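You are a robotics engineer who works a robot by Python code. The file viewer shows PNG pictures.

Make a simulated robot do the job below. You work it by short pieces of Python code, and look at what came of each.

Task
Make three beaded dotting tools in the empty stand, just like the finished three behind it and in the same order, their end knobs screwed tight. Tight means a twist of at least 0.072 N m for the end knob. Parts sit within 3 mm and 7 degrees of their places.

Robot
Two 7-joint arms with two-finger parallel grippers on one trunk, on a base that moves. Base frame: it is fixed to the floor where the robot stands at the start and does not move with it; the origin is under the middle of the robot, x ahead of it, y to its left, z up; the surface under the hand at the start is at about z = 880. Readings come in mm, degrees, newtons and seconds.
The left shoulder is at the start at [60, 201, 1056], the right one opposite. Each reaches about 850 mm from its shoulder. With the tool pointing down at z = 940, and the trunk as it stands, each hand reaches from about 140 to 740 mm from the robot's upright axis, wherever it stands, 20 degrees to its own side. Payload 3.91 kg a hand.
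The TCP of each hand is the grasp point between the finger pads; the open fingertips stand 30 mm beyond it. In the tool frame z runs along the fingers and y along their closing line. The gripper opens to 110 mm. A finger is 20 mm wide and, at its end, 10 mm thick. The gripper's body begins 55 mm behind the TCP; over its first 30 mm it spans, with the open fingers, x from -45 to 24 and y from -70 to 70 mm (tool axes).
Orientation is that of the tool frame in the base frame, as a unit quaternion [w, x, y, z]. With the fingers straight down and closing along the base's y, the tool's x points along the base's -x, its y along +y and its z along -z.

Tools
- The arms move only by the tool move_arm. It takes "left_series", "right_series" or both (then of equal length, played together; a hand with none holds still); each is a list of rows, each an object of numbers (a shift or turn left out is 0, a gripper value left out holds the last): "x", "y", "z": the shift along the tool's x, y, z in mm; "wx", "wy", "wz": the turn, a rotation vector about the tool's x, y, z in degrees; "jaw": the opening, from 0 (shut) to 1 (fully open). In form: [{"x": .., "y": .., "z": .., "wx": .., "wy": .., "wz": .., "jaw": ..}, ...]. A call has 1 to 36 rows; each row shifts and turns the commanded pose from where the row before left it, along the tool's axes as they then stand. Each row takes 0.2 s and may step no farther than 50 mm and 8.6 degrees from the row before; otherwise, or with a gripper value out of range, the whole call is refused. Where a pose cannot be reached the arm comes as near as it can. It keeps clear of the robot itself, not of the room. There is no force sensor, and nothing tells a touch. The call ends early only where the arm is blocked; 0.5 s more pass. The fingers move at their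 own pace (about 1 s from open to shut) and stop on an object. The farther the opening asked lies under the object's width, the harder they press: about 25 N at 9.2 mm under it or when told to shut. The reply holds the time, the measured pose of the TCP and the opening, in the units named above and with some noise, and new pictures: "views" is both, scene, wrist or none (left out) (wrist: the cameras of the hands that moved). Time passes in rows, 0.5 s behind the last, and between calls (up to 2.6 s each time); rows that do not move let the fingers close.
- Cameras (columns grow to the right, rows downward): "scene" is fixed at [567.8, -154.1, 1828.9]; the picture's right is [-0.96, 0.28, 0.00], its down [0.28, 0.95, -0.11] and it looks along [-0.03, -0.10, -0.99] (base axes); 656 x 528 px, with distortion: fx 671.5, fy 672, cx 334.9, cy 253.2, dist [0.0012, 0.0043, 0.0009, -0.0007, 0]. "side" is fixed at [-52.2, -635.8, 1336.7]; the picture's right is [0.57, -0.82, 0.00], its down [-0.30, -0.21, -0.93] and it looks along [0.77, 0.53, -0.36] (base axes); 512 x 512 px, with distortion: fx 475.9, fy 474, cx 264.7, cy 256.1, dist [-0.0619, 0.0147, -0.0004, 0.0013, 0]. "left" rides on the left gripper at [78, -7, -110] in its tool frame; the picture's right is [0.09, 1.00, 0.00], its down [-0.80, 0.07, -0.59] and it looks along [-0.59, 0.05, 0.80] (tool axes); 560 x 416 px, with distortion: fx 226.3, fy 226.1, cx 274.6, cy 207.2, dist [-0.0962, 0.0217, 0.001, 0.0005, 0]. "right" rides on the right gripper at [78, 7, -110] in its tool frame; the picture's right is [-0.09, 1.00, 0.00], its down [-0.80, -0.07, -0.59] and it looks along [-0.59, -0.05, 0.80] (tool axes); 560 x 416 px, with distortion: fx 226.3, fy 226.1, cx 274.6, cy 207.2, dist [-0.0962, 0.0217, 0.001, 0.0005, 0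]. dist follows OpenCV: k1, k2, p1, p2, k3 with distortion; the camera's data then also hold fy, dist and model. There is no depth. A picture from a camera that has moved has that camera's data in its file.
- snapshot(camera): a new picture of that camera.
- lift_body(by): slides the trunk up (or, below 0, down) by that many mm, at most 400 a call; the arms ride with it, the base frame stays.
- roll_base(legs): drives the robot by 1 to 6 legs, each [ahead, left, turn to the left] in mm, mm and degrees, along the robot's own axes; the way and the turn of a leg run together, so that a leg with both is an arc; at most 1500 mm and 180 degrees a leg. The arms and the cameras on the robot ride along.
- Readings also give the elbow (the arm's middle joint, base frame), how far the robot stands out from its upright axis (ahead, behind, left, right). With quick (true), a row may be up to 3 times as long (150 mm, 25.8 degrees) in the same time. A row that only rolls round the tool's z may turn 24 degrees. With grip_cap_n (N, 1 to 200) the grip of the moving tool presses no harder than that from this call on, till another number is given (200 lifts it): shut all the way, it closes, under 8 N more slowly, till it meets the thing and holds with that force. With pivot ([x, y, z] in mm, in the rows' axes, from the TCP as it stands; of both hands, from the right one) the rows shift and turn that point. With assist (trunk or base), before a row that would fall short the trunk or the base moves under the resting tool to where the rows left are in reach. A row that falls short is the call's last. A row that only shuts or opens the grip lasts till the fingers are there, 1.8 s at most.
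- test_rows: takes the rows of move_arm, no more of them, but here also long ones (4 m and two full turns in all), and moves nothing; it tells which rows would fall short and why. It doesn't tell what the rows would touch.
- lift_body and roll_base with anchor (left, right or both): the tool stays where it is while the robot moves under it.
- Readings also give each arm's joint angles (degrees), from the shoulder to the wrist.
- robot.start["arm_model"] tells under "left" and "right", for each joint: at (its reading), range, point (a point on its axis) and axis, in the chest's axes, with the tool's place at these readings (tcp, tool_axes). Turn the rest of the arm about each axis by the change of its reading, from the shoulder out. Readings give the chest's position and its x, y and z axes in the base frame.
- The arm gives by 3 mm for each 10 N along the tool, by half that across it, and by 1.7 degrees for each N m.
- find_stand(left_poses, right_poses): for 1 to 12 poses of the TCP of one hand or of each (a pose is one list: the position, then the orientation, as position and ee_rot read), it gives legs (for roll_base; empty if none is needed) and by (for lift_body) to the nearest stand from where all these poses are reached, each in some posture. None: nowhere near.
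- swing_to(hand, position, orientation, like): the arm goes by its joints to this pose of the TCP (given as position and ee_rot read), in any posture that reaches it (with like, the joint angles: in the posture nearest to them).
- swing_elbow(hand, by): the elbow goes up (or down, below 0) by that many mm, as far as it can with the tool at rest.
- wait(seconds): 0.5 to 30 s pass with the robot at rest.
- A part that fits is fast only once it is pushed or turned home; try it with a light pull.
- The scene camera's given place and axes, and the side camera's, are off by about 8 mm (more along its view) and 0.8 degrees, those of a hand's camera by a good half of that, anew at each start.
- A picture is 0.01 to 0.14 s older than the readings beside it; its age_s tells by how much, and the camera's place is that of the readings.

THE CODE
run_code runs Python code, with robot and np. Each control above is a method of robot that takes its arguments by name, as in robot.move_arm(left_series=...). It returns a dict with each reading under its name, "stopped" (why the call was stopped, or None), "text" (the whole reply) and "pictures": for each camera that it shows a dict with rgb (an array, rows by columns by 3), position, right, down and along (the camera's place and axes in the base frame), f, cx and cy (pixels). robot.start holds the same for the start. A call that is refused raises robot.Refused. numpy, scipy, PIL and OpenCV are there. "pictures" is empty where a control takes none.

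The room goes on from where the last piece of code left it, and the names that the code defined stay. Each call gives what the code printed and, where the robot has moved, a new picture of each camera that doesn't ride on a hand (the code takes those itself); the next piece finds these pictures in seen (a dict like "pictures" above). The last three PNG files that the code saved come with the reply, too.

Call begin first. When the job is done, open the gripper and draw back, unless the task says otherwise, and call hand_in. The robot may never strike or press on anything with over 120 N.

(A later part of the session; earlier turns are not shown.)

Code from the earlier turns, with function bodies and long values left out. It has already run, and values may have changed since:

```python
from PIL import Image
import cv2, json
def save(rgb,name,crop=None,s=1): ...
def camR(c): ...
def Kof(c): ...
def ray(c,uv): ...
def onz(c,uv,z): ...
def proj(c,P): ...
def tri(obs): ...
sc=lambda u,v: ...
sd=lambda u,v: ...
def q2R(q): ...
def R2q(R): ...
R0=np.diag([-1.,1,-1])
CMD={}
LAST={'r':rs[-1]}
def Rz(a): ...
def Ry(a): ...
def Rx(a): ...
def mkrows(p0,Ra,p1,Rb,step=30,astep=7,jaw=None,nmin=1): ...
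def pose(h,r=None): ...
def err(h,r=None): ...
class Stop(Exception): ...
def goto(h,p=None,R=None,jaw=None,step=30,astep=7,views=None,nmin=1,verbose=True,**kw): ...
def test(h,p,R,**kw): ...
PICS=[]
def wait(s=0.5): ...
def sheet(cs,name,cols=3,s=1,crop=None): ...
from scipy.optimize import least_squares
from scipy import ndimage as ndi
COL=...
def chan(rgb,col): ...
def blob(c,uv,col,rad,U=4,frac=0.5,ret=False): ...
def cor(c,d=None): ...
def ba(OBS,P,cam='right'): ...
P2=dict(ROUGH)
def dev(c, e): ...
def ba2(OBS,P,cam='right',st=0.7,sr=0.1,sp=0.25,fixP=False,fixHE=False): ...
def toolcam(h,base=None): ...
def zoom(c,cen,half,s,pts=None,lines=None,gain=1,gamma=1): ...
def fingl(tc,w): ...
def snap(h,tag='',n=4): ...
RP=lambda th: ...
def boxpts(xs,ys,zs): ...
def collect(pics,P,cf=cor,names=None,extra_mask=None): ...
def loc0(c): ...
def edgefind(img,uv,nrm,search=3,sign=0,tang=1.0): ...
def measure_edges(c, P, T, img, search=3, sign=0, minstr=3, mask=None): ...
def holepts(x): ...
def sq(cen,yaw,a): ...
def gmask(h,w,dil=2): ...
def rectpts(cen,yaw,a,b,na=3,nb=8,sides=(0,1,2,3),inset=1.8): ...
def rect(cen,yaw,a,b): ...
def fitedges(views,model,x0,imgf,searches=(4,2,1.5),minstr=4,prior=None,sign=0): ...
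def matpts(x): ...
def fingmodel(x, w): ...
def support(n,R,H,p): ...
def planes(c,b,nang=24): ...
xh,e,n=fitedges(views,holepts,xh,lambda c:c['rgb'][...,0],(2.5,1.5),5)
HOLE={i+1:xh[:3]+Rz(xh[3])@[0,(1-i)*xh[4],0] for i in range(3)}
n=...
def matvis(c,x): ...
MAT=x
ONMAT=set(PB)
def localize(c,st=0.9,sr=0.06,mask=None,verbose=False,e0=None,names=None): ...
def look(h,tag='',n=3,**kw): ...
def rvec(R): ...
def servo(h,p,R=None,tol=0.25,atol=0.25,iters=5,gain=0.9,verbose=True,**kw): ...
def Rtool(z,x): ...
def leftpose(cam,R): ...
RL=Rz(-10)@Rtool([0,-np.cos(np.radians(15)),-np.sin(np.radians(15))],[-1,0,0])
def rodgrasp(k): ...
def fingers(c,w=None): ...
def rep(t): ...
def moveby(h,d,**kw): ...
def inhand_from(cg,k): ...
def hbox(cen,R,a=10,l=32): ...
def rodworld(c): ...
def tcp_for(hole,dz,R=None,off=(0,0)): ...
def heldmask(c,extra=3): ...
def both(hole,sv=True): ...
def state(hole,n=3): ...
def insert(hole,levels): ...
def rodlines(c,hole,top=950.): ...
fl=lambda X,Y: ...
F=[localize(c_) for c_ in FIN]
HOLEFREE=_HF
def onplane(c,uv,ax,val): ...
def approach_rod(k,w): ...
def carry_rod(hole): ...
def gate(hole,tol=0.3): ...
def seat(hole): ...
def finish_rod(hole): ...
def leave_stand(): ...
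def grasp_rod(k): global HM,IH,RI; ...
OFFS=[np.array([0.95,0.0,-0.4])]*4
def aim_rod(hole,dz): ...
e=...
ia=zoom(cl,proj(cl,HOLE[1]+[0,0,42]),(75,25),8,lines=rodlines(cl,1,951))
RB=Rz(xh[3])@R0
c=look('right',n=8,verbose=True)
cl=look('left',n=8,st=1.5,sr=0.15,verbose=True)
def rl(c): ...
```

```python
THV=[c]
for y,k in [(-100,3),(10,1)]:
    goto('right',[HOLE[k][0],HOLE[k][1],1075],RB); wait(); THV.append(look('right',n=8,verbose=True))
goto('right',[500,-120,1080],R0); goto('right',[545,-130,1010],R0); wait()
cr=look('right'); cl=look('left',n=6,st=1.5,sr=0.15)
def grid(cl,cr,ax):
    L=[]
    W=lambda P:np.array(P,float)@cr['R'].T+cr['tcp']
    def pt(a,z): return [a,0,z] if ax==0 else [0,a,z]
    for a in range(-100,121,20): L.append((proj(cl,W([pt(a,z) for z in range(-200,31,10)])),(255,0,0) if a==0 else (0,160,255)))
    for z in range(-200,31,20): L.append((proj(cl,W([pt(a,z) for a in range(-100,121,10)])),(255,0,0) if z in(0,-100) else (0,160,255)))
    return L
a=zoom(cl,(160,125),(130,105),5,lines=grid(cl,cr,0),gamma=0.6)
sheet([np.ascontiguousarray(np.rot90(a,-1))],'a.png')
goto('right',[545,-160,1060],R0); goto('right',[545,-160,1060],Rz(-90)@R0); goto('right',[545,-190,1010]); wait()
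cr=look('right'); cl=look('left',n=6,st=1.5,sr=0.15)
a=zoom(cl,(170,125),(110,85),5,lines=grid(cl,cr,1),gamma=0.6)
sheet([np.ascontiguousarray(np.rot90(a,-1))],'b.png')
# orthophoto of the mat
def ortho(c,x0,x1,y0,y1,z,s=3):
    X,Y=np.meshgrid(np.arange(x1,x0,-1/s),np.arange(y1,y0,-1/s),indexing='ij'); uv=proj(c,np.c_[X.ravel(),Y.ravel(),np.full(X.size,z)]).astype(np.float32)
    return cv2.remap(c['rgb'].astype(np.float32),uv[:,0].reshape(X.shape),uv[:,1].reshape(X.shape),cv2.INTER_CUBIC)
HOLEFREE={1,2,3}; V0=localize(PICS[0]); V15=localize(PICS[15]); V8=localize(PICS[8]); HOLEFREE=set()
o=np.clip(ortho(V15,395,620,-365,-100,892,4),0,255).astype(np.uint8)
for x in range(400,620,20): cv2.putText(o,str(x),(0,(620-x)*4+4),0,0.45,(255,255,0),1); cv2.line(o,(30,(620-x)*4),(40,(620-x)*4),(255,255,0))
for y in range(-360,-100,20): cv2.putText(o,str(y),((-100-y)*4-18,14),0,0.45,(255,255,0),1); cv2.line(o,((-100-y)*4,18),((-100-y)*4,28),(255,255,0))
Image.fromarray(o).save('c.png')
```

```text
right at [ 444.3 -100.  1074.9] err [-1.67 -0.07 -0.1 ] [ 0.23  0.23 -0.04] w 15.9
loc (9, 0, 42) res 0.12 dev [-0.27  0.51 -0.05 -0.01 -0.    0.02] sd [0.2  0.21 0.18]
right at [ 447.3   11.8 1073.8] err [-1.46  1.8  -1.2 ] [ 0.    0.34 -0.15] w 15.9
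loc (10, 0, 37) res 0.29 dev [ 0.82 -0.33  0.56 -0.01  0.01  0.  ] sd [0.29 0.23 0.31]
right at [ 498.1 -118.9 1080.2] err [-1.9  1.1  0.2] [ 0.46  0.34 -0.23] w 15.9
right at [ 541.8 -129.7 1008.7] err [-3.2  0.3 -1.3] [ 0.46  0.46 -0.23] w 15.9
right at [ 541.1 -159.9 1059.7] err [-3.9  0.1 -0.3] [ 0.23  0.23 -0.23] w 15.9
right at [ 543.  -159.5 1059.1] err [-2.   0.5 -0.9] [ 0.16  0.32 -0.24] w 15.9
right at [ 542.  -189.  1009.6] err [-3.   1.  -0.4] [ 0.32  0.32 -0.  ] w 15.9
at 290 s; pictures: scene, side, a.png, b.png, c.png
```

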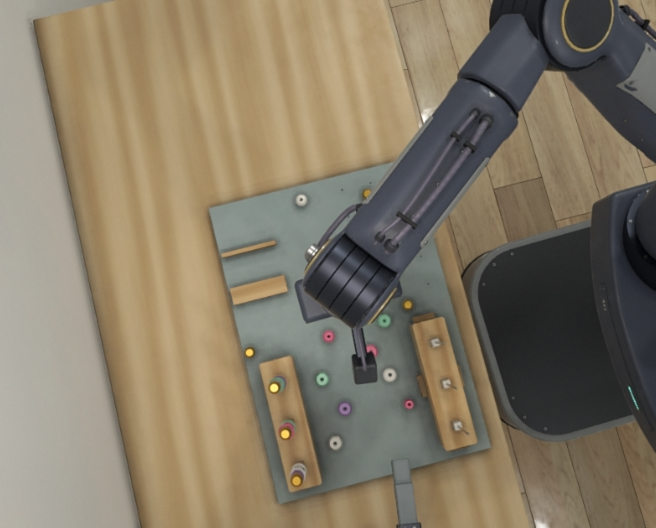

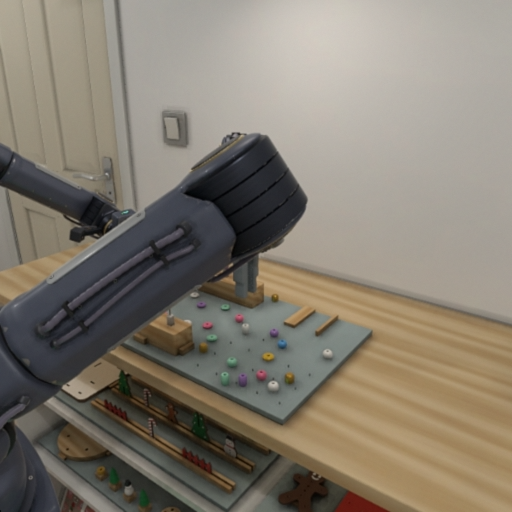

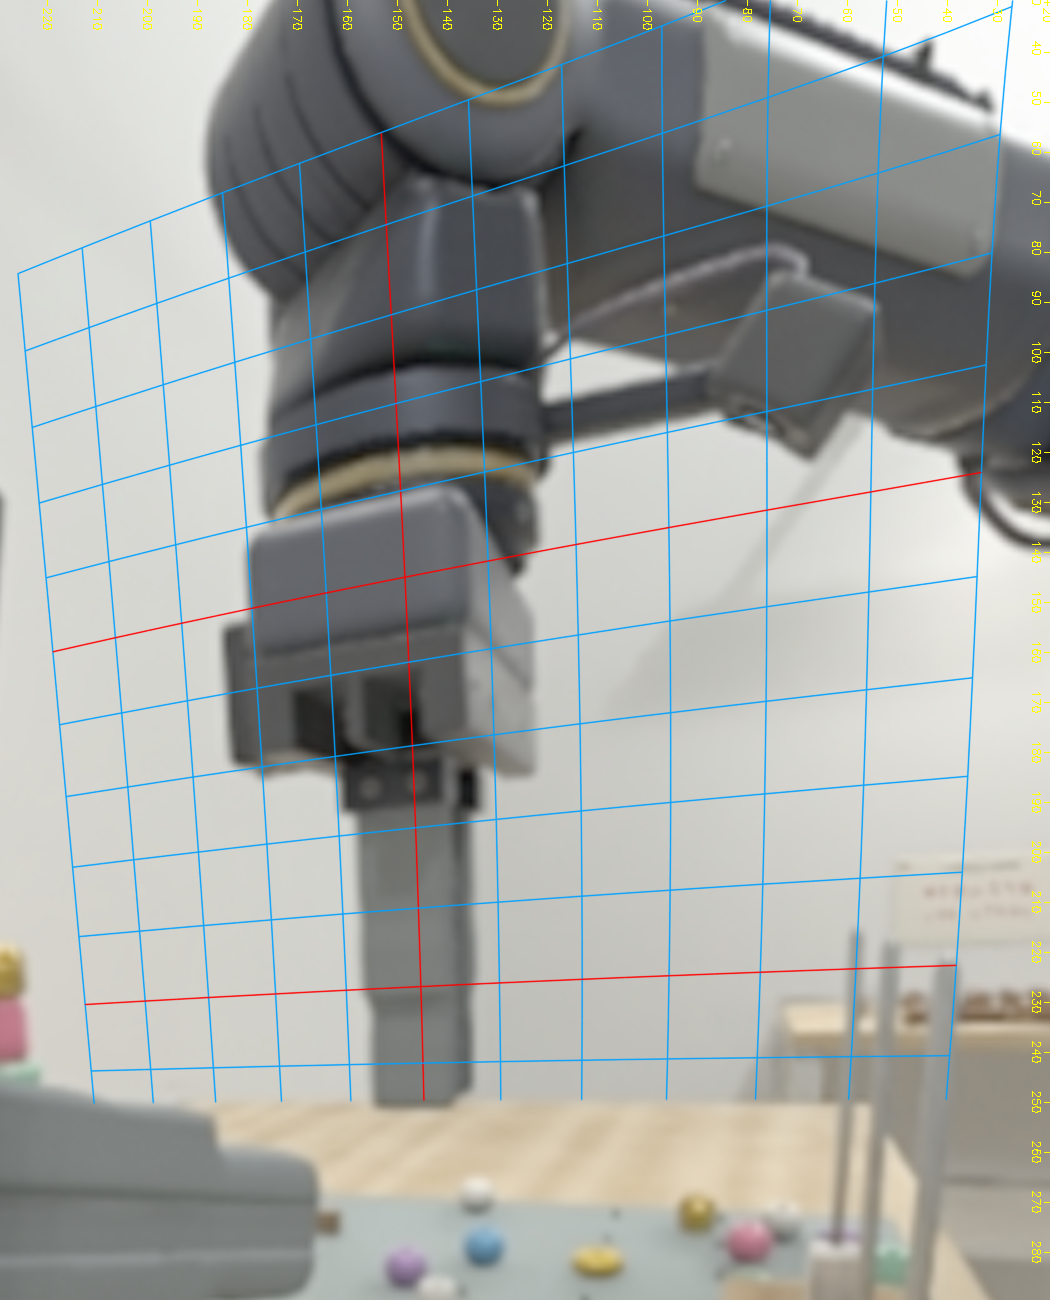

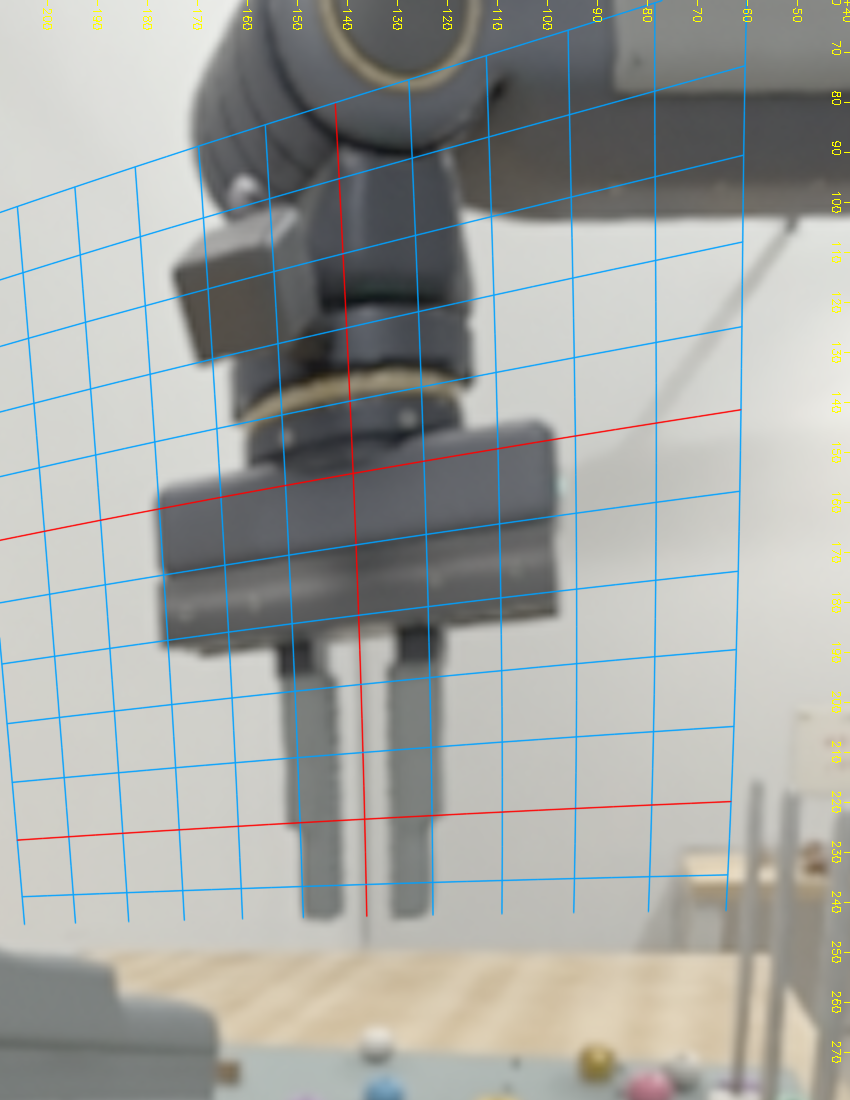

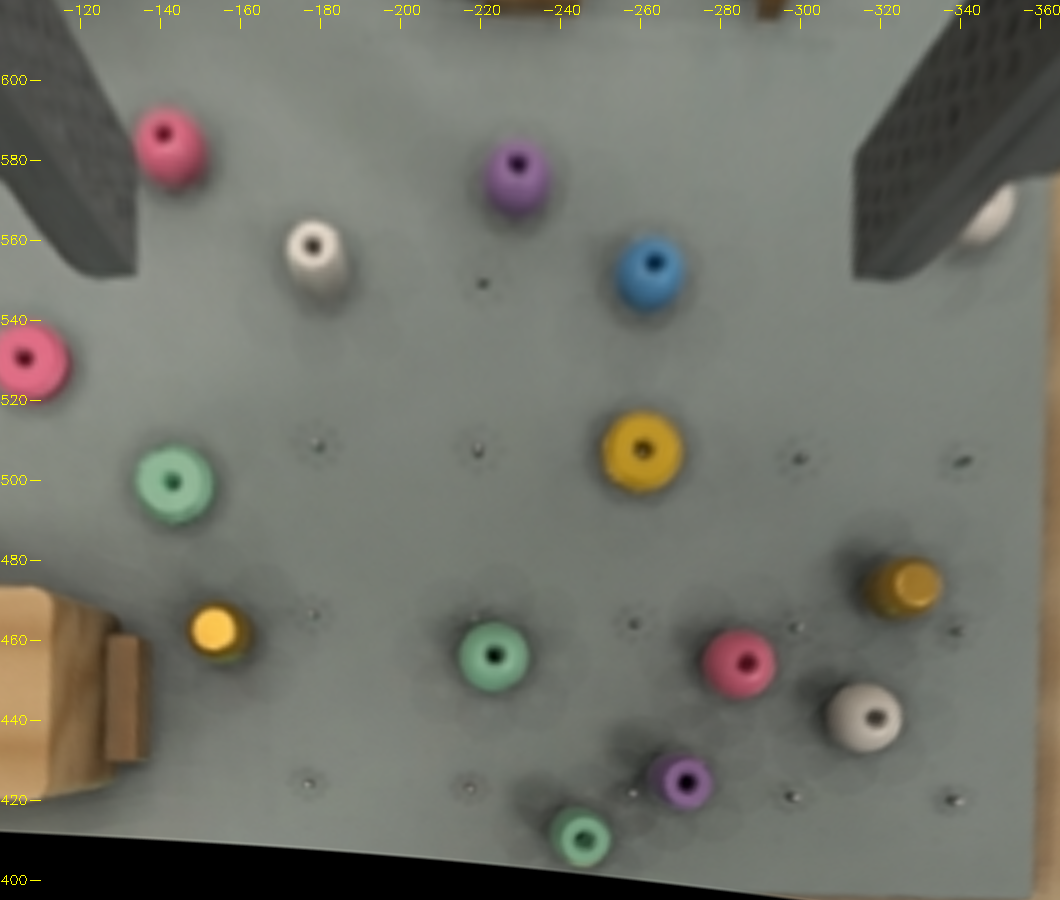

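```python
ZM=892.2
KIND={'pr1':'r','pr2':'r','pur':'r','gr':'r','blue':'r','wr1':'r','wr2':'r','pd':'d','pud':'d','gd1':'d','gd2':'d','yd':'d','wd1':'d','wd2':'d','pcyl':'c','pucyl':'c','gcyl':'c','wcyl':'c','knobA':'k','knobB':'k','knobC':'k'}
DIM={'r':(8.0,14.4),'d':(9.5,7.5),'c':(6.5,18.4),'k':(7.0,15.)}
def findhole(c,uv,r=4.5):
    U=6;u0,v0=int(round(uv[0])),int(round(uv[1]));n=int(r+5)
    if u0-n<0 or v0-n<0 or u0+n>559 or v0+n>415: return None
    g=cv2.resize(c['rgb'][v0-n:v0+n+1,u0-n:u0+n+1].max(2).astype(np.float32),None,fx=U,fy=U,interpolation=cv2.INTER_CUBIC)
    yy,xx=np.mgrid[:g.shape[0],:g.shape[1]];X=(xx+.5)/U-.5+u0-n;Y=(yy+.5)/U-.5+v0-n
    gs=ndi.gaussian_filter(g,U*0.7)-ndi.gaussian_filter(g,U*2.5); gs[np.hypot(X-uv[0],Y-uv[1])>r]=1e9
    k=np.unravel_index(gs.argmin(),g.shape); p=np.array([X[k],Y[k]])
    for it in range(2):
        d=np.hypot(X-p[0],Y-p[1]); ring=np.percentile(g[(d>3.3)&(d<4.2)],25); lo=g[d<1.5].min()
        if ring-lo<8: return None
        lab,_=ndi.label((g<lo+0.6*(ring-lo))&(d<4.2)); m=lab==lab[k]
        if lab[k]==0: return None
        p=np.array([X[m].mean(),Y[m].mean()])
    return p
HOLEFREE={1,2,3}; LV=[localize(PICS[i]) for i in list(range(18))+[22,23,27,28,29,30]]; HOLEFREE=set()
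def visible(c,P,gm):
    q=(np.array(P)-c['position'])@camR(c)
    if q[2]<50 or np.hypot(q[0],q[1])/q[2]>1.1: return None
    uv=proj(c,P)
    if not(12<uv[0]<547 and 12<uv[1]<400) or gm[int(uv[1])-9:int(uv[1])+10,int(uv[0])-9:int(uv[0])+10].any(): return None
    return uv
GMO=gmask('right',110)
for k in ['wr1','wr2','wd1','wd2','wcyl','pr2','pud','pcyl','gr','yd']:
    top=np.array(P2[k],float); top[2]=ZM+DIM[KIND[k]][1]
    if COL[k]=='w': top[:2]+=[-0.5,-3.3]
    for it in range(2):
        ob=[]
        for c in LV:
            uv=visible(c,top,GMO)
            if uv is None or (c['position'][2]-top[2])/np.linalg.norm(c['position']-top)<0.7: continue
            h=findhole(c,uv,4 if it==0 else 2)
            if h is not None: ob.append((c,h))
        top=tri(ob); ob=[o for o in ob if np.linalg.norm(proj(o[0],top)-o[1])<0.8]; top=tri(ob)
    print(k,len(ob),top,np.array(P2[k]), np.std([proj(o[0],top)-o[1] for o in ob]).round(2))
    if COL[k]=='w': P2[k]=np.r_[top[:2],ZM+DIM[KIND[k]][1]/2+0.3]
for k in ['knobA','knobB','knobC']:
    P=np.array(P2[k],float)+[-0.5,-3.3,5]
    for it in range(2):
        ob=[]
        for c in LV:
            uv=visible(c,P,GMO)
            if uv is None: continue
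            b=blob(c,uv,'y',c['f']*15/((P-c['position'])@c['along']),frac=0.4)
            if b and b['sol']>0.95: ob.append((c,b['uv']))
        if len(ob)>1:
            P=tri(ob); ob2=[o for o in ob if np.linalg.norm(proj(o[0],P)-o[1])<1.0]
            if len(ob2)>1: P=tri(ob2)
        elif ob: P=onz(ob[0][0],ob[0][1],900)
    print(k,len(ob),P); P2[k]=P
xs,e,n=fitedges(THV,lambda x:rectpts([x[0],x[1],934.07],x[2],x[3],x[4],6,14,inset=6),[447.4,-45,-1.45,44,166],lambda c:c['rgb'][...,0],(4,2,1.5),4); print('stand',xs,e,n)
```

```text
wr1 4 [ 563.29 -338.92  906.56] [ 563.6 -336.   895. ] 0.12
wr2 13 [ 440.46 -312.48  906.22] [ 441 -309  895] 0.13
wd1 10 [511.39 -72.02 898.86] [514.91 -69.99 891.  ] 0.08
Traceback (most recent call last):
  File "code37", line 37, in <module>
    top=tri(ob); ob=[o for o in ob if np.linalg.norm(proj(o[0],top)-o[1])<0.8]; top=tri(ob)
  File "code2", line 25, in tri
    return np.linalg.solve(A,b)
           ~~~~~~~~~~~~~~~^^^^^
numpy.linalg.LinAlgError: Singular matrix
at 290 s; pictures: none, as the robot has not moved
```

```python
for k in ['wd2','wcyl','pr2','pud','pcyl','gr','yd']:
    top=np.array(P2[k],float); top[2]=ZM+DIM[KIND[k]][1]
    if COL[k]=='w': top[:2]+=[-0.5,-3.3]
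    for it in range(2):
        ob=[]
        for c in LV+F:
            uv=visible(c,top,GMO)
            if uv is None or (c['position'][2]-top[2])/np.linalg.norm(c['position']-top)<0.55: continue
            h=findhole(c,uv,4 if it==0 else 2)
            if h is not None: ob.append((c,h))
        top=tri(ob); o2=[o for o in ob if np.linalg.norm(proj(o[0],top)-o[1])<0.8]
        if len(o2)>1: ob=o2; top=tri(ob)
    print(k,len(ob),top,np.array(P2[k]), np.std([proj(o[0],top)-o[1] for o in ob]).round(2))
    if COL[k]=='w': P2[k]=np.r_[top[:2],ZM+DIM[KIND[k]][1]/2+0.3]
for k in ['knobA','knobB','knobC']:
    P=np.array(P2[k],float)+[-0.5,-3.3,5]
    for it in range(2):
        ob=[]
        for c in LV:
            uv=visible(c,P,GMO)
            if uv is None: continue
            b=blob(c,uv,'y',c['f']*15/((P-c['position'])@c['along']),frac=0.4)
            if b and b['sol']>0.95: ob.append((c,b['uv']))
        if len(ob)>1:
            P=tri(ob); ob2=[o for o in ob if np.linalg.norm(proj(o[0],P)-o[1])<1.0]
            if len(ob2)>1: P=tri(ob2)
        elif ob: P=onz(ob[0][0],ob[0][1],900)
    print(k,len(ob),P); P2[k]=P
xs,e,n=fitedges(THV,lambda x:rectpts([x[0],x[1],934.07],x[2],x[3],x[4],6,14,inset=6),[447.4,-45,-1.45,44,166],lambda c:c['rgb'][...,0],(4,2,1.5),4); print('stand',xs,e,n)
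PINS=[np.array([506.3,-259.5])+(Rz(-1.45)@[42*i,40*j,0])[:2] for i in(-2,-1,0,1) for j in(-2,-1,0,1,2) if not(i==1 and j<0)]
# hand model
def surf(xs,ys,zs,d=3):
    g=[np.linspace(a,b,max(2,int(np.ceil((b-a)/d))+1)) for a,b in(xs,ys,zs)]
    P=np.array(np.meshgrid(*g,indexing='ij')).reshape(3,-1).T
    on=np.zeros(len(P),bool)
    for i in range(3): on|=(P[:,i]==g[i][0])|(P[:,i]==g[i][-1])
    return P[on]
def handpts(w):
    Fg=[];
    for s in(1,-1):
        for B in[surf((-10,10),(w/2,w/2+10.7),(0,30),1.5),surf((-12,12),(w/2,w/2+14),(-55,0))]: Fg.append(B*[1,s,1])
    a=np.linspace(0,2*np.pi,30)
    body=[surf((-47,24),(-62,62),(-107,-55),4),surf((68,101),(-12,27),(-148,-108),4),surf((35,70),(-5,15),(-135,-119),4)]+[np.c_[37*np.cos(a),37*np.sin(a),np.full(30,z)] for z in range(-190,-105,10)]
    return np.vstack(Fg),np.vstack(body)
FINP=[np.array([657.0,-50.6])+(Rz(-1.45)@[0,55*j,0])[:2] for j in(1,0,-1)]
PRESENT=set(P2); STACK={1:[],2:[],3:[]}; KNOBON=set()
def obstacles(skip=()):
    O=[]
    for k in PRESENT:
        if k not in skip: r,h=DIM[KIND[k]]; O.append((k,'c',P2[k][:2],r,ZM+h))
    for p in PINS: O.append(('pin','c',p,1.2,897.5))
    for p in FINP: O.append(('fin','c',p,9.7,1028.5))
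    for k in HOLE: 
        if 'rod%d'%k not in skip: O.append(('rod%d'%k,'c',HOLE[k][:2],10,1029))
    O+=[('stand','b',[447.4,-45],(23,84),934.2),('blk','b',[447.4,-45],(32,17),902),('blk','b',[447.4,-45],(17,93),902),('stand2','b',[657,-50.6],(23,84),934.2),('rest','b',[652,-229],(37,12),900.2),('rest2','b',[650,-288],(37,3),904)]
    return O
def clearance(p,R,w,skip=()):
    out=[]
    for pts in handpts(w):
        W=pts@R.T+p; best=(1e9,'')
        for nm,t,cen,sz,top in obstacles(skip):
            if t=='c': dh=np.hypot(*(W[:,:2]-cen).T)-sz
            else:
                q=abs((W[:,:2]-cen)@Rz(-1.45)[:2,:2])-sz; dh=np.hypot(*np.maximum(q,0).T)+np.minimum(q.max(1),0)
            dv=W[:,2]-top; d=np.hypot(np.maximum(dh,0),np.maximum(dv,0))+np.minimum(np.maximum(dh,dv),0)
            if d.min()<best[0]: best=(round(float(d.min()),1),nm)
        out.append(best)
    return out
TIPZ={'d':893.5,'r':896.3,'c':898.0,'k':897.0}
def graspose(k,yaw=0,tilt=0,xo=0):
    R=Rz(yaw)@Ry(-tilt)@R0; Fp=np.r_[P2[k][:2],TIPZ[KIND[k]]]-Rz(yaw)@[-xo,0,0]
    Fp[2]+=10*abs(np.sin(np.radians(tilt))) if KIND[k]=='d' else 0
    return Fp-30*R[:,2],R
SEQ={3:['pud','gr','wr2','gd1','pcyl'],2:['pucyl','gd2','pr1','wr1','pd'],1:['pr2','wd1','gcyl','wd2','pur']}
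_P=set(PRESENT)
for h in(3,2,1):
    for k in SEQ[h]:
        w=2*DIM[KIND[k]][0]+7
        print(k,P2[k][:2],[(y,clearance(*graspose(k,y),w,[k])) for y in(0,-30,30,-60,60)])
        PRESENT.discard(k)
PRESENT=_P
```

```text
wd2 7 [608.37  -4.54 899.11] [609  -1 891] 0.09
wcyl 14 [ 549.75 -180.67  909.88] [ 550.5 -177.   897. ] 0.16
pr2 10 [ 578.11 -145.08  905.96] [ 578.19 -145.05  899.83] 0.11
pud 8 [583.48 -44.89 898.91] [583.37 -44.8  896.07] 0.1
pcyl 11 [498.18 -27.76 909.57] [498.12 -27.71 902.52] 0.11
gr 18 [ 455.3  -223.01  905.87] [ 455.32 -222.9   899.62] 0.12
yd 19 [ 505.75 -259.48  899.15] [ 505.72 -259.47  896.05] 0.12
knobA 15 [ 471.68 -321.79  900.44]
knobB 14 [ 461.23 -156.92  900.09]
knobC 3 [ 688.53 -153.69  900.58]
stand [447.01 -45.08  -1.48  43.8  169.64] 0.0639082802270806 120
pud [583.37 -44.8 ] [(0, [(12.8, 'wd2'), (15.6, 'fin')]), (-30, [(14.2, 'wd2'), (8.4, 'fin')]), (30, [(17.0, 'gd2'), (4.2, 'fin')]), (-60, [(12.4, 'wd2'), (-8.0, 'fin')]), (60, [(17.0, 'gd2'), (-5.0, 'fin')])]
gr [ 455.32 -222.9 ] [(0, [(5.8, 'pin'), (51.0, 'rod3')]), (-30, [(1.5, 'pin'), (50.5, 'rod3')]), (30, [(9.2, 'pin'), (39.6, 'rod3')]), (-60, [(-0.5, 'pin'), (19.0, 'rod3')]), (60, [(3.9, 'pin'), (45.3, 'rod3')])]
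wr2 [ 440.46 -312.48] [(0, [(0.6, 'pr1'), (70.7, 'pucyl')]), (-30, [(1.9, 'pin'), (70.9, 'pucyl')]), (30, [(-0.6, 'pin'), (70.7, 'pucyl')]), (-60, [(2.5, 'pr1'), (72.5, 'pucyl')]), (60, [(0.8, 'pin'), (70.7, 'pucyl')])]
gd1 [ 497.77 -144.8 ] [(0, [(9.8, 'pin'), (14.3, 'rod3')]), (-30, [(9.4, 'knobB'), (2.5, 'rod3')]), (30, [(5.6, 'stand'), (-6.8, 'rod3')]), (-60, [(7.0, 'knobB'), (2.6, 'rod2')]), (60, [(6.3, 'stand'), (-4.5, 'rod3')])]
pcyl [498.12 -27.71] [(0, [(8.5, 'blk'), (10.7, 'rod2')]), (-30, [(-0.4, 'blk'), (1.5, 'rod2')]), (30, [(4.5, 'stand'), (-9.3, 'rod1')]), (-60, [(-3.1, 'blk'), (-7.8, 'rod2')]), (60, [(0.1, 'blk'), (-9.4, 'rod1')])]
pucyl [ 425.49 -267.58] [(0, [(-1.8, 'gcyl'), (72.4, 'gcyl')]), (-30, [(1.7, 'pin'), (72.4, 'gcyl')]), (30, [(0.3, 'gcyl'), (72.4, 'gcyl')]), (-60, [(6.5, 'pin'), (72.3, 'rod3')]), (60, [(-1.5, 'gcyl'), (72.4, 'gcyl')])]
gd2 [602.76 -91.56] [(0, [(17.5, 'stand2'), (-3.8, 'fin')]), (-30, [(6.7, 'stand2'), (-8.7, 'fin')]), (30, [(5.9, 'stand2'), (-9.0, 'fin')]), (-60, [(0.9, 'stand2'), (-8.8, 'fin')]), (60, [(0.7, 'stand2'), (-8.0, 'fin')])]
pr1 [ 453.45 -282.26] [(0, [(-0.5, 'pin'), (71.5, 'gcyl')]), (-30, [(2.7, 'pin'), (74.1, 'knobA')]), (30, [(-0.5, 'pin'), (70.7, 'gcyl')]), (-60, [(4.0, 'pin'), (73.9, 'rod3')]), (60, [(-0.6, 'pin'), (70.7, 'gcyl')])]
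wr1 [ 563.29 -338.92] [(0, [(47.8, 'rest2'), (75.2, 'blue')]), (-30, [(40.4, 'pin'), (77.5, 'rest2')]), (30, [(40.7, 'pin'), (74.9, 'blue')]), (-60, [(33.6, 'pin'), (77.5, 'rest2')]), (60, [(33.7, 'pin'), (74.9, 'blue')])]
pd [ 527.88 -108.97] [(0, [(5.3, 'wd1'), (2.5, 'rod3')]), (-30, [(13.3, 'wd1'), (2.5, 'rod2')]), (30, [(7.1, 'wd1'), (12.1, 'rod3')]), (-60, [(22.0, 'wd1'), (15.2, 'rod3')]), (60, [(7.0, 'wd1'), (6.3, 'rod3')])]
pr2 [ 578.19 -145.05] [(0, [(16.3, 'wcyl'), (20.8, 'fin')]), (-30, [(16.4, 'wcyl'), (1.2, 'fin')]), (30, [(25.9, 'wcyl'), (30.1, 'fin')]), (-60, [(14.8, 'wcyl'), (15.1, 'fin')]), (60, [(28.9, 'wcyl'), (16.2, 'fin')])]
wd1 [511.39 -72.02] [(0, [(22.1, 'blk'), (2.5, 'rod2')]), (-30, [(18.2, 'stand'), (2.5, 'rod2')]), (30, [(11.8, 'blk'), (2.5, 'rod3')]), (-60, [(12.4, 'stand'), (-1.4, 'rod3')]), (60, [(9.0, 'blk'), (-3.0, 'rod2')])]
gcyl [ 412.07 -243.59] [(0, [(0.5, 'pin'), (71.5, 'stand')]), (-30, [(5.4, 'pin'), (69.5, 'stand')]), (30, [(0.5, 'pin'), (60.7, 'rod3')]), (-60, [(6.2, 'pin'), (64.8, 'rod3')]), (60, [(0.5, 'pin'), (75.7, 'stand')])]
wd2 [608.37  -4.54] [(0, [(14.1, 'stand2'), (-8.1, 'fin')]), (-30, [(3.3, 'stand2'), (-8.4, 'fin')]), (30, [(2.5, 'stand2'), (-8.6, 'fin')]), (-60, [(-2.5, 'stand2'), (-7.1, 'fin')]), (60, [(-2.7, 'stand2'), (-8.0, 'fin')])]
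pur [ 570.92 -228.69] [(0, [(8.5, 'blue'), (59.0, 'stand2')]), (-30, [(9.1, 'blue'), (65.1, 'rod3')]), (30, [(3.5, 'pin'), (70.7, 'wcyl')]), (-60, [(6.7, 'pin'), (66.6, 'stand2')]), (60, [(-0.4, 'pin'), (70.7, 'wcyl')])]
at 290 s; pictures: none, as the robot has not moved
```

```python
HZ={'r':906.0,'d':899.0,'c':909.7}
SP,STg=rectpts([xs[0],xs[1],934.07],xs[2],xs[3],xs[4],6,14,inset=6)
def localize(c,st=0.9,sr=0.06,mask=None,verbose=False,e0=None,names=None):
    c0=cor(c); e=np.zeros(6) if e0 is None else np.array(e0,float); gm=gmask(c['cam'],c['w'])
    if mask is not None: gm=gm|mask
    MP,MT=matpts(MAT); v=matvis(c0,MAT); MP,MT=MP[v],MT[v]
    for it,srch in enumerate((3,1.5)):
        cc=dev(c0,e)
        O=[(o[1],P2[o[1]],o[2],0.13) for o in collect([c],P2,lambda _:cc,list(ONMAT),mask)]
        for k in PRESENT:
            if COL[k]=='w':
                P=np.r_[P2[k][:2],HZ[KIND[k]]]; uv=visible(cc,P,gm)
                if uv is not None and (cc['position'][2]-P[2])/np.linalg.norm(cc['position']-P)>0.6:
                    h=findhole(cc,uv,2.5)
                    if h is not None: O.append((k,P,h,0.22))
        X=np.array([o[1] for o in O]).reshape(-1,3); UV=np.array([o[2] for o in O]).reshape(-1,2); SG=np.array([o[3] for o in O]).reshape(-1,1)
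        us=c['cam']=='right' and cc['position'][2]>1095
        mh=measure_edges(cc,SP,STg,c['rgb'][...,0],srch,0,5,gm) if us else [np.zeros(0,int)]
        mm=measure_edges(cc,MP,MT,c['rgb'][...,0]-c['rgb'][...,2],srch,0,6,gm)
        def f(e):
            k=dev(c0,e); r=[]
            if len(X): r.append(((proj(k,X).reshape(-1,2)-UV)/SG).ravel())
            if len(mh[0]): r.append(((proj(k,SP[mh[0]]).reshape(-1,2)-mh[1])*mh[2]).sum(1)/0.35)
            if len(mm[0]): r.append(((proj(k,MP[mm[0]]).reshape(-1,2)-mm[1])*mm[2]).sum(1)/0.7)
            return np.concatenate(r+[e/np.r_[[st]*3,[sr]*3]])
        s=least_squares(f,e,loss='soft_l1',f_scale=3); s=least_squares(f,s.x,loss='cauchy',f_scale=2); e=s.x
    o=dev(c0,e); o['sd']=np.sqrt(np.diag(np.linalg.inv(s.jac.T@s.jac))); o['nlm']=(len(X),len(mh[0]),len(mm[0])); o['res']=np.median(abs(s.fun))
    if verbose: print('loc',o['nlm'],'res %.2f'%o['res'],'dev',e,'sd',o['sd'][:3])
    return o
for t in THV: localize(PICS[t['id']],verbose=True); print('   was',t['dev'])
ZS=1075
def aim(p,offs,step=2.5,learn=True,mask=None,n=3):
    goto('right',np.array(p)+np.mean(offs[-6:],0),step=step,verbose=False); wait(0.5)
    c=look('right',n=n,mask=mask); o=CMD['right'][0]-c['tcp']
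    if learn: offs.append(o)
    return c
def fixrot(c,R):
    goto('right',None,R@c['R'].T@CMD['right'][1],verbose=False)
def circ(cen,r,R=np.eye(3)):
    a=np.linspace(0,2*np.pi,33); return np.c_[r*np.cos(a),r*np.sin(a),0*a]@R.T+cen
HELD={}
def beadlines(c,cen,Rb,kind):
    r,h=DIM[kind]; L=[(proj(c,circ(cen+Rb[:,2]*(HZ.get(kind,907)-ZM-0.3-h/2),2.3,Rb)),(255,0,0))]
    if kind=='r':
        d=cen-c['position']; d/=np.linalg.norm(d); L.append((proj(c,circ(cen,r,Rtool(d,[1,0.1,0]))),(0,255,255)))
    elif kind=='d': L.append((proj(c,circ(cen,r,Rb)),(0,255,255)))
    else: L+=[(proj(c,circ(cen+s*Rb[:,2]*(h/2-1.5),r,Rb)),(0,255,255)) for s in(1,-1)]
    return L
def heldworld(c): return c['tcp']+c['R']@HELD['t'],c['R']@HELD['R']
def pick(k,yaw=0,tilt=0,xo=0,cap=12):
    kind=KIND[k]; r,h=DIM[kind]; w=2*r+7
    p,R=graspose(k,yaw,tilt,xo); print(k,'clearance',clearance(p,R,w,[k]))
    if CMD['right'][0][2]<ZS-1: goto('right',np.r_[CMD['right'][0][:2],ZS],verbose=False)
    goto('right',np.r_[p[:2],ZS],R,jaw=w/110,verbose=False)
    up=ZM+h+10-(p[2]-30)
    goto('right',p+[0,0,up+25],step=20,verbose=False); c=look('right'); fixrot(c,R); offs=[CMD['right'][0]-c['tcp']]
    c=aim(p+[0,0,up],offs,8,n=5)
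    if kind!='k':
        top=np.r_[P2[k][:2],HZ[kind]]; hh=findhole(c,proj(c,top),3); q=onz(c,hh,HZ[kind]); print('  bead seen off map by',(q-top)[:2])
        if np.linalg.norm(q-top)>1.0: raise Stop('bead moved')
    c=aim(p+[0,0,3],offs,4)
    if abs(c['tcp']-p)[:2].max()>2.5: raise Stop('lateral miss')
    for i in range(6):
        c=aim(p,offs,2); e=c['tcp']-p; et=R.T@e
        if -0.9<e[2]<(0.45 if kind=='d' else 0.8) and abs(et[1])<0.6 and abs(et[0])<1.0: break
        aim(p+[0,0,1.5],offs,2)
    print('  at bead, miss',e,'tries',i+1,c['nlm'],c['sd'][:3])
    ONMAT.discard(k); PRESENT.discard(k)
    c0=c
    goto('right',jaw=0,grip_cap_n=cap,verbose=False); wait(0.7); cg=look('right',n=6)
    cen=np.r_[P2[k][:2],ZM+0.3+h/2]; t=cg['R'].T@(cen-cg['tcp']); print('  width',LAST['r']['right_width'],'in hand',t); t[1]=0.05
    HELD.clear(); HELD.update(k=k,kind=kind,t=t,R=cg['R'].T@Rz(yaw),yaw=yaw)
    moveby('right',[0,0,8],step=3); moveby('right',[0,0,22],step=10); c1=look('right',n=6)
    if kind!='k':
        for cc in(cg,c1):
            cen,Rb=heldworld(cc); top=cen+Rb[:,2]*(HZ[kind]-ZM-0.3-h/2); hh=findhole(cc,proj(cc,top),4)
            HELD['uv']=hh; HELD['top']=onz(cc,hh,top[2])-top; print('  hole off model',HELD['top'][:2],hh)
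    ims=[zoom(c0,(274,180),24,9,lines=beadlines(c0,np.r_[P2[k][:2],ZM+0.3+h/2],np.eye(3),kind))]+[zoom(cc,(274,180),24,9,lines=beadlines(cc,*heldworld(cc),kind)) for cc in(cg,c1)]
    HELD['ims']=ims; sheet(ims,'a.png',3)
    goto('right',np.r_[CMD['right'][0][:2],ZS+10],step=20,verbose=False)
LCAM=lambda y:leftpose([470,y,1022],RL)
goto('left',LCAM(240),RL,step=25)
pick('pud')
```

```text
loc (11, 40, 42) res 0.18 dev [-0.3   1.03 -0.09  0.    0.03  0.06] sd [0.16 0.18 0.19]
   was [-0.26  1.07 -0.12 -0.01  0.02  0.04]
loc (11, 40, 41) res 0.17 dev [-0.22  0.43  0.05  0.02  0.02  0.02] sd [0.15 0.18 0.14]
   was [-0.27  0.51 -0.05 -0.01 -0.    0.02]
loc (12, 40, 37) res 0.25 dev [ 0.86 -0.33  0.42 -0.02  0.   -0.  ] sd [0.16 0.16 0.26]
   was [ 0.82 -0.33  0.56 -0.01  0.01  0.  ]
left at [528.1 121.6 986.9] err [-3.2   3.45  0.35] [-0.09 -0.17  0.16] w 0.0
pud clearance [(12.8, 'wd2'), (15.6, 'fin')]
  bead seen off map by [ 0.36 -0.47]
  at bead, miss [-0.19 -0.17  0.23] tries 2 (8, 0, 22) [0.05 0.06 0.1 ]
  width 18.1 in hand [-0.27 -0.38 27.9 ]
  hole off model [0.73 0.05] [274.06 177.08]
  hole off model [ 1.   -0.19] [273.77 177.43]
at 310 s; pictures: scene, side, a.png
```

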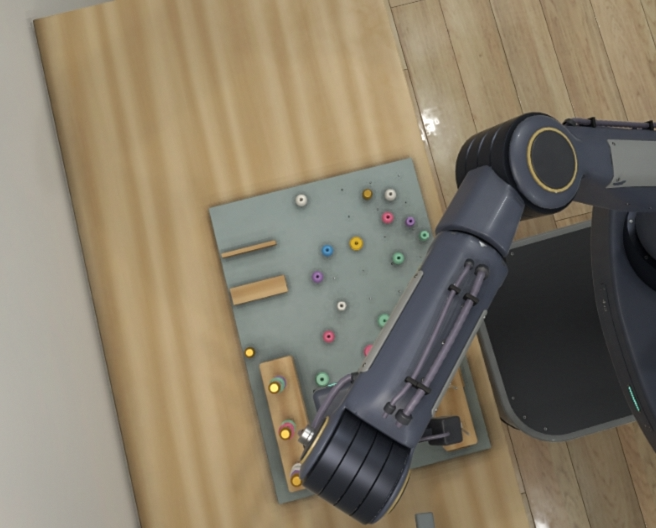

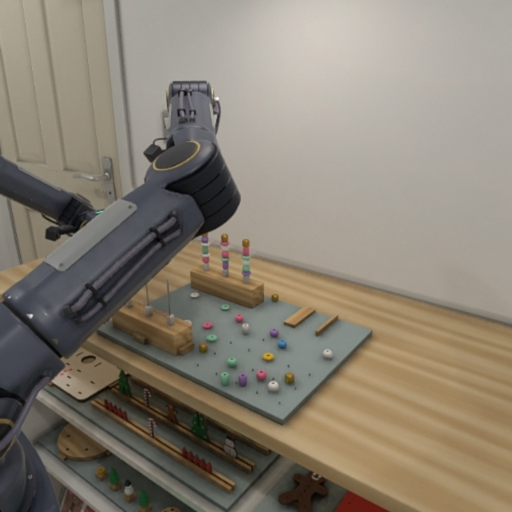

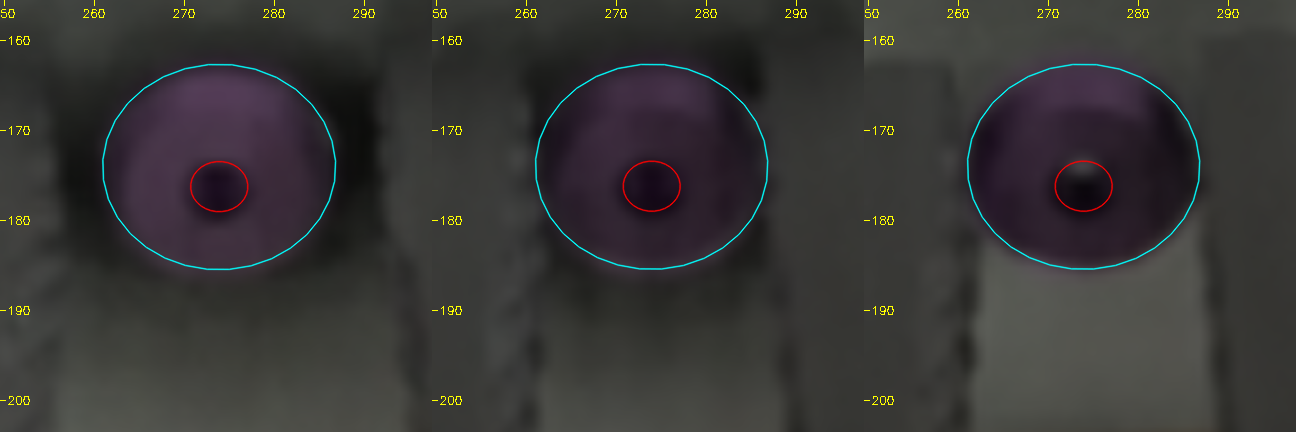

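```python
ZT=1019.5
TIP={k:HOLE[k][:2].copy() for k in HOLE}
def ridge(c,P0,P1,rad,search=3.5,img=None,ret=False):
    # lateral shift (px) of a cylinder of radius rad whose axis is predicted at P0..P1; also the unit normal
    img=c['rgb'] if img is None else img
    uv=proj(c,np.linspace(P0,P1,9)); t=uv[-1]-uv[0]; t/=np.linalg.norm(t); n=np.array([t[1],-t[0]])
    m=(np.array(P0)+P1)/2; d=np.cross(np.array(P1)-P0,m-c['position']); d/=np.linalg.norm(d)
    k=(proj(c,m+d)-proj(c,m))@n
    if k<0: d=-d;k=-k
    rp=rad*k; s=np.arange(-search-rp-2,search+rp+2.01,0.1)
    P=uv[:,None,:]+s[None,:,None]*n
    g=0
    for ch in range(3):
        pr=ndi.map_coordinates(img[...,ch].astype(float),[P[...,1],P[...,0]],order=3,mode='nearest')
        g=g+(ndi.gaussian_filter1d(pr,4,axis=1,order=1)*10)**2
    g=np.sqrt(g).mean(0); cs=np.arange(-search,search,0.02); rp=max(rp,1.5)
    sc_=np.sqrt(np.interp(cs-rp,s,g)*np.interp(cs+rp,s,g)); j=sc_.argmax()
    return cs[j]/k,d,sc_[j]
def rodmeas(c,k,z0,z1):
    ax=lambda z:np.r_[HOLE[k][:2]+(TIP[k]-HOLE[k][:2])*(z-927)/(ZT-927),z]
    o,d,q=ridge(c,ax(z0),ax(z1),1.5); return o*(ZT-927)/((z0+z1)/2-927),d,q
def fingeroff(cl,c):
    # shift of the near finger's two side edges in the left picture against the right camera's hand pose
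    W=lambda P:np.array(P,float)@c['R'].T+c['tcp']; w=c['w']; out=[]
    s=1 if c['R'][1,1]>0 else -1
    for sx in(1,-1):
        cand=[W([[sx*9.7,y,z] for z in np.linspace(8,24,7)]) for y in(s*(w/2+10),s*(w/2+1),-s*(w/2+1),-s*(w/2+10))]
        dirx=c['R'][:,0]*sx; n=proj(cl,cand[0][3]+dirx)-proj(cl,cand[0][3]); kk=np.linalg.norm(n); n/=kk
        P=max(cand,key=lambda P:proj(cl,P[3])@n); uv=proj(cl,P)
        o,st_=edgefind(cl['rgb'].mean(2),uv,np.tile(n,(7,1)),2.5,1); out.append(np.median(o)/kk*dirx[0])
    return out
def measure_tip(k,show=True):
    c=look('right',n=6); cl=look('left',n=6,st=1.5,sr=0.15)
    o1,d1,q1=rodmeas(c,k,1002,1015); o2,d2,q2=rodmeas(cl,k,1011,1017.5); fo=fingeroff(cl,c)
    o2c=o2-np.mean(fo)*d2[0]
    dxy=np.linalg.solve(np.array([d1[:2],d2[:2]]),[o1,o2c]); 
    print('  tip: right %.2f (q %.0f) left %.2f (q %.0f) finger'%(o1,q1,o2,q2),np.round(fo,2),'-> lean',TIP[k]+dxy-HOLE[k][:2])
    return c,cl,TIP[k]+dxy,np.mean(fo)
def thread_pose(k,zb,R):
    # TCP that puts the held part's bottom centre at height zb over the rod tip
    h=DIM[HELD['kind']][1]; b=HELD['t']+HELD['R']@[0,0,-h/2]
    return np.r_[TIP[k],zb]-R@b
def views2(c,cl,k,fo=0):
    cen,Rb=heldworld(c); T=np.r_[TIP[k],ZT]
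    a=zoom(c,(274,170),(26,30),8,lines=beadlines(c,cen,Rb,HELD['kind']),pts=[proj(c,T)],gamma=0.7)
    sh=np.array([fo,0,0]); h=DIM[HELD['kind']][1]
    b=zoom(cl,proj(cl,T+[0,0,5]),(40,26),8,pts=proj(cl,[T+sh,cen+sh-[0,0,h/2]]),gamma=0.8)
    return [a[::-1,::-1].copy(),np.rot90(b,-1).copy()]
def over(k):
    R=Rz(xh[3])@HELD['R'].T; HELD['RT']=R
    p=thread_pose(k,ZT+27,R)
    goto('right',np.r_[p[:2],ZS+10],R,verbose=False)
    goto('left',LCAM(HOLE[k][1]+175 if k<3 else 110),RL,step=25,verbose=False)
    goto('right',p,verbose=False); c=look('right'); fixrot(c,R); HELD['offs']=[CMD['right'][0]-c['tcp']]
    c=aim(thread_pose(k,ZT+24,R),HELD['offs'])
    c,cl,t,fo=measure_tip(k); TIP[k]=t
    return c,cl,fo
c,cl,fo=over(3)
sheet(views2(c,cl,3,fo),'a.png',2)
```

```text
tip: right 0.30 (q 34) left 0.00 (q 43) finger [0.28 0.89] -> lean [-0.55  0.36]
at 316 s; pictures: scene, side, a.png
```

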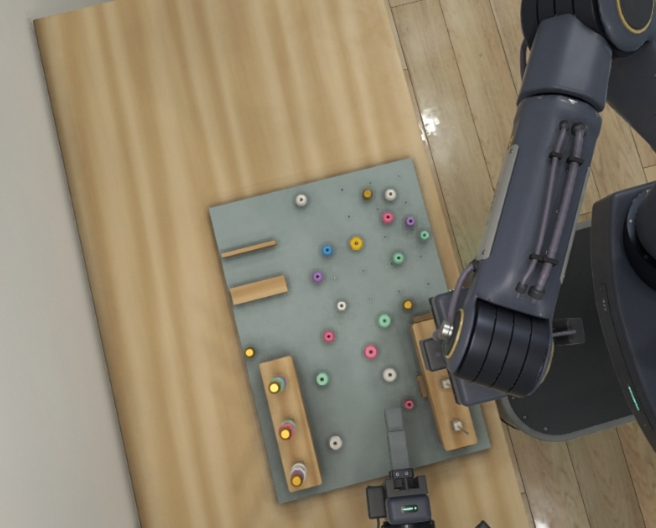

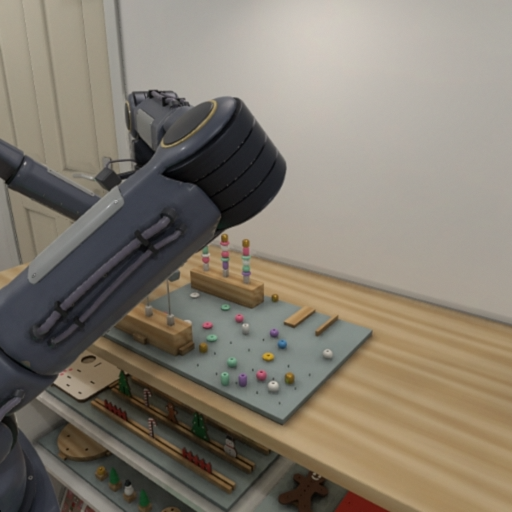

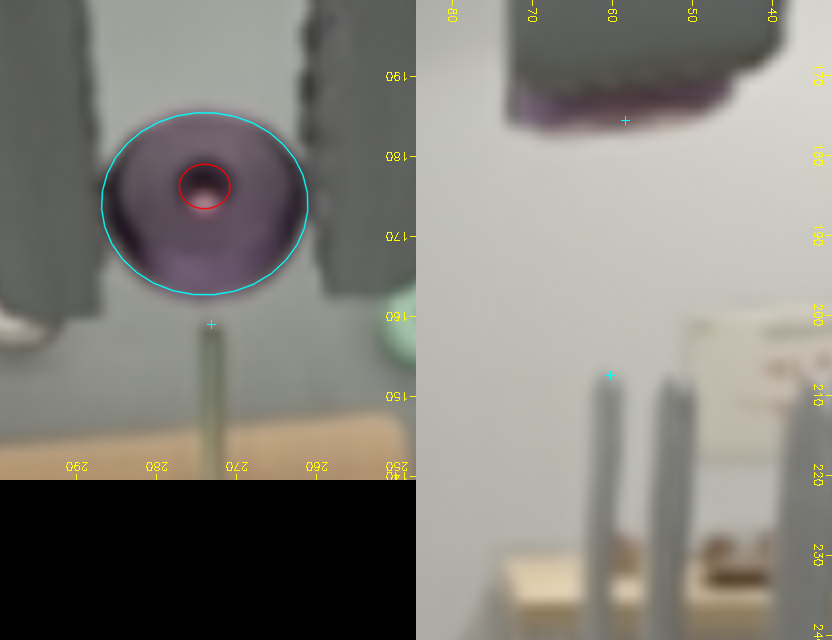

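```python
def beadshift(c,ref):
    cen,Rb=heldworld(ref); uv=proj(ref,cen); r=DIM[HELD['kind']][0]*1.35*0.9
    yy,xx=np.mgrid[int(uv[1]-14):int(uv[1]+15),int(uv[0]-14):int(uv[0]+15)]; m=np.hypot(xx-uv[0],yy-uv[1])<r
    A=ref['rgb'][yy[m],xx[m]]; best=None
    for dv in np.arange(-3,3.01,0.15):
        B=np.stack([ndi.map_coordinates(c['rgb'][150:210,250:300,i],[yy[m]-150+dv,xx[m]-250],order=1) for i in range(3)],1)
        a=A-A.mean(0);b=B-B.mean(0); s=(a*b).sum()/np.sqrt((a*a).sum()*(b*b).sum())
        if best is None or s>best[0]: best=(s,dv)
    return best[1],best[0]
def thread(k,tol=0.45):
    R=HELD['RT']; offs=HELD['offs']
    def go(dz,learn=True,step=2.5):
        p=thread_pose(k,ZT+dz,R); c=aim(p,offs,step,learn); e=c['tcp']-p; return c,e
    go(12,step=6); go(5,step=4)
    for tr in range(12):
        c,e=go(1.5)
        if np.hypot(*e[:2])>tol+0.04*tr: go(3.5); continue
        ref=c; ok=True
        for dz in(-1.5,-3.5,-6):
            c,e2=go(dz,False,1.5); sh=beadshift(c,ref); print('  try',tr,'dz',dz,'miss',e2,'bead shift %.2f (%.2f)'%sh)
            if e2[2]>1.3 or abs(sh[0])>0.7: ok=False; break
        if ok: return True
        go(3.5,False)
        if abs(sh[0])>0.7: return False
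    return False
ok=thread(3); print(ok)
c=look('right',n=6); cl=look('left',n=6,st=1.5,sr=0.15)
sheet(views2(c,cl,3,fo),'a.png',2)
```

```text
try 3 dz -1.5 miss [-0.01 -0.18  0.15] bead shift -0.00 (0.99)
  try 3 dz -3.5 miss [ 0.26  0.33 -0.13] bead shift -0.15 (0.93)
  try 3 dz -6 miss [0.31 0.21 0.4 ] bead shift 0.15 (0.94)
True
at 331 s; pictures: scene, side, a.png
```

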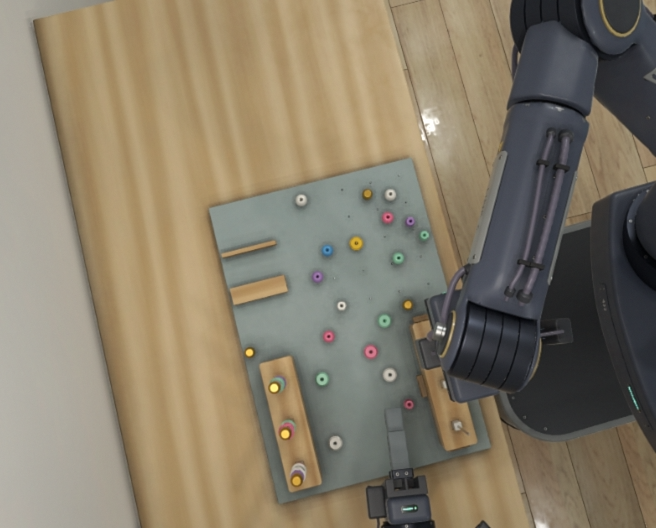

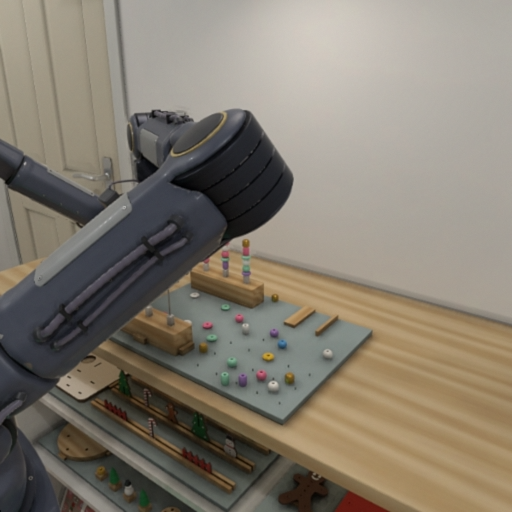

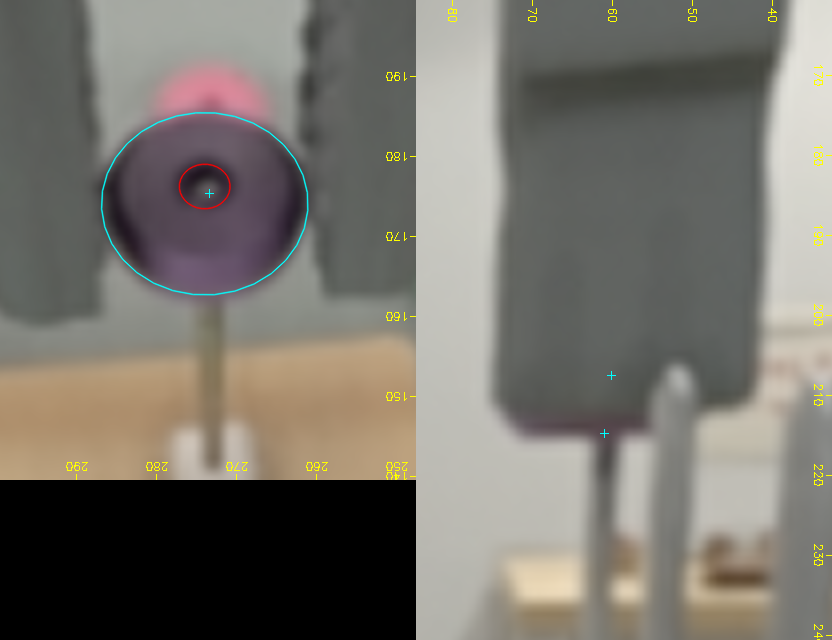

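```python
def stacktop(k): return 951.2+sum(DIM[KIND[b]][1] for b in STACK[k])
def slide(k,gap=2.5):
    R=HELD['RT']; offs=HELD['offs']; r,h=DIM[HELD['kind']]
    zend=stacktop(k)+gap; z=ZT-6
    while z>zend+0.1:
        z=max(zend,z-16); p=thread_pose(k,z,R); p[:2]+=(HOLE[k][:2]-TIP[k])*(ZT-z)/(ZT-927)
        c=aim(p,offs,4,False); e=c['tcp']-p
        if e[2]>1.8: print('slide miss',z,e); raise Stop('bead sticks')
    print('  release at',z,e); cl=look('left',n=3,st=1.5,sr=0.15)
    a=zoom(c,(274,180),(26,40),5,gamma=0.7)[::-1,::-1].copy()
    goto('right',jaw=(2*r+9)/110,verbose=False); wait(0.5)
    STACK[k].append(HELD['k'])
    goto('right',np.r_[CMD['right'][0][:2],ZS+5],step=12,verbose=False); wait()
    cl=look('left',n=6,st=1.5,sr=0.15)
    b=zoom(cl,proj(cl,np.r_[HOLE[k][:2],980]),(70,26),5,pts=proj(cl,[np.r_[HOLE[k][:2]+[11,0],stacktop(k)]]),gamma=0.8)
    return [a,np.rot90(b,-1).copy()]
sheet(slide(3),'a.png',2)
```

```text
release at 953.7 [ 0.23  0.16 -0.25]
at 341 s; pictures: scene, side, a.png
```

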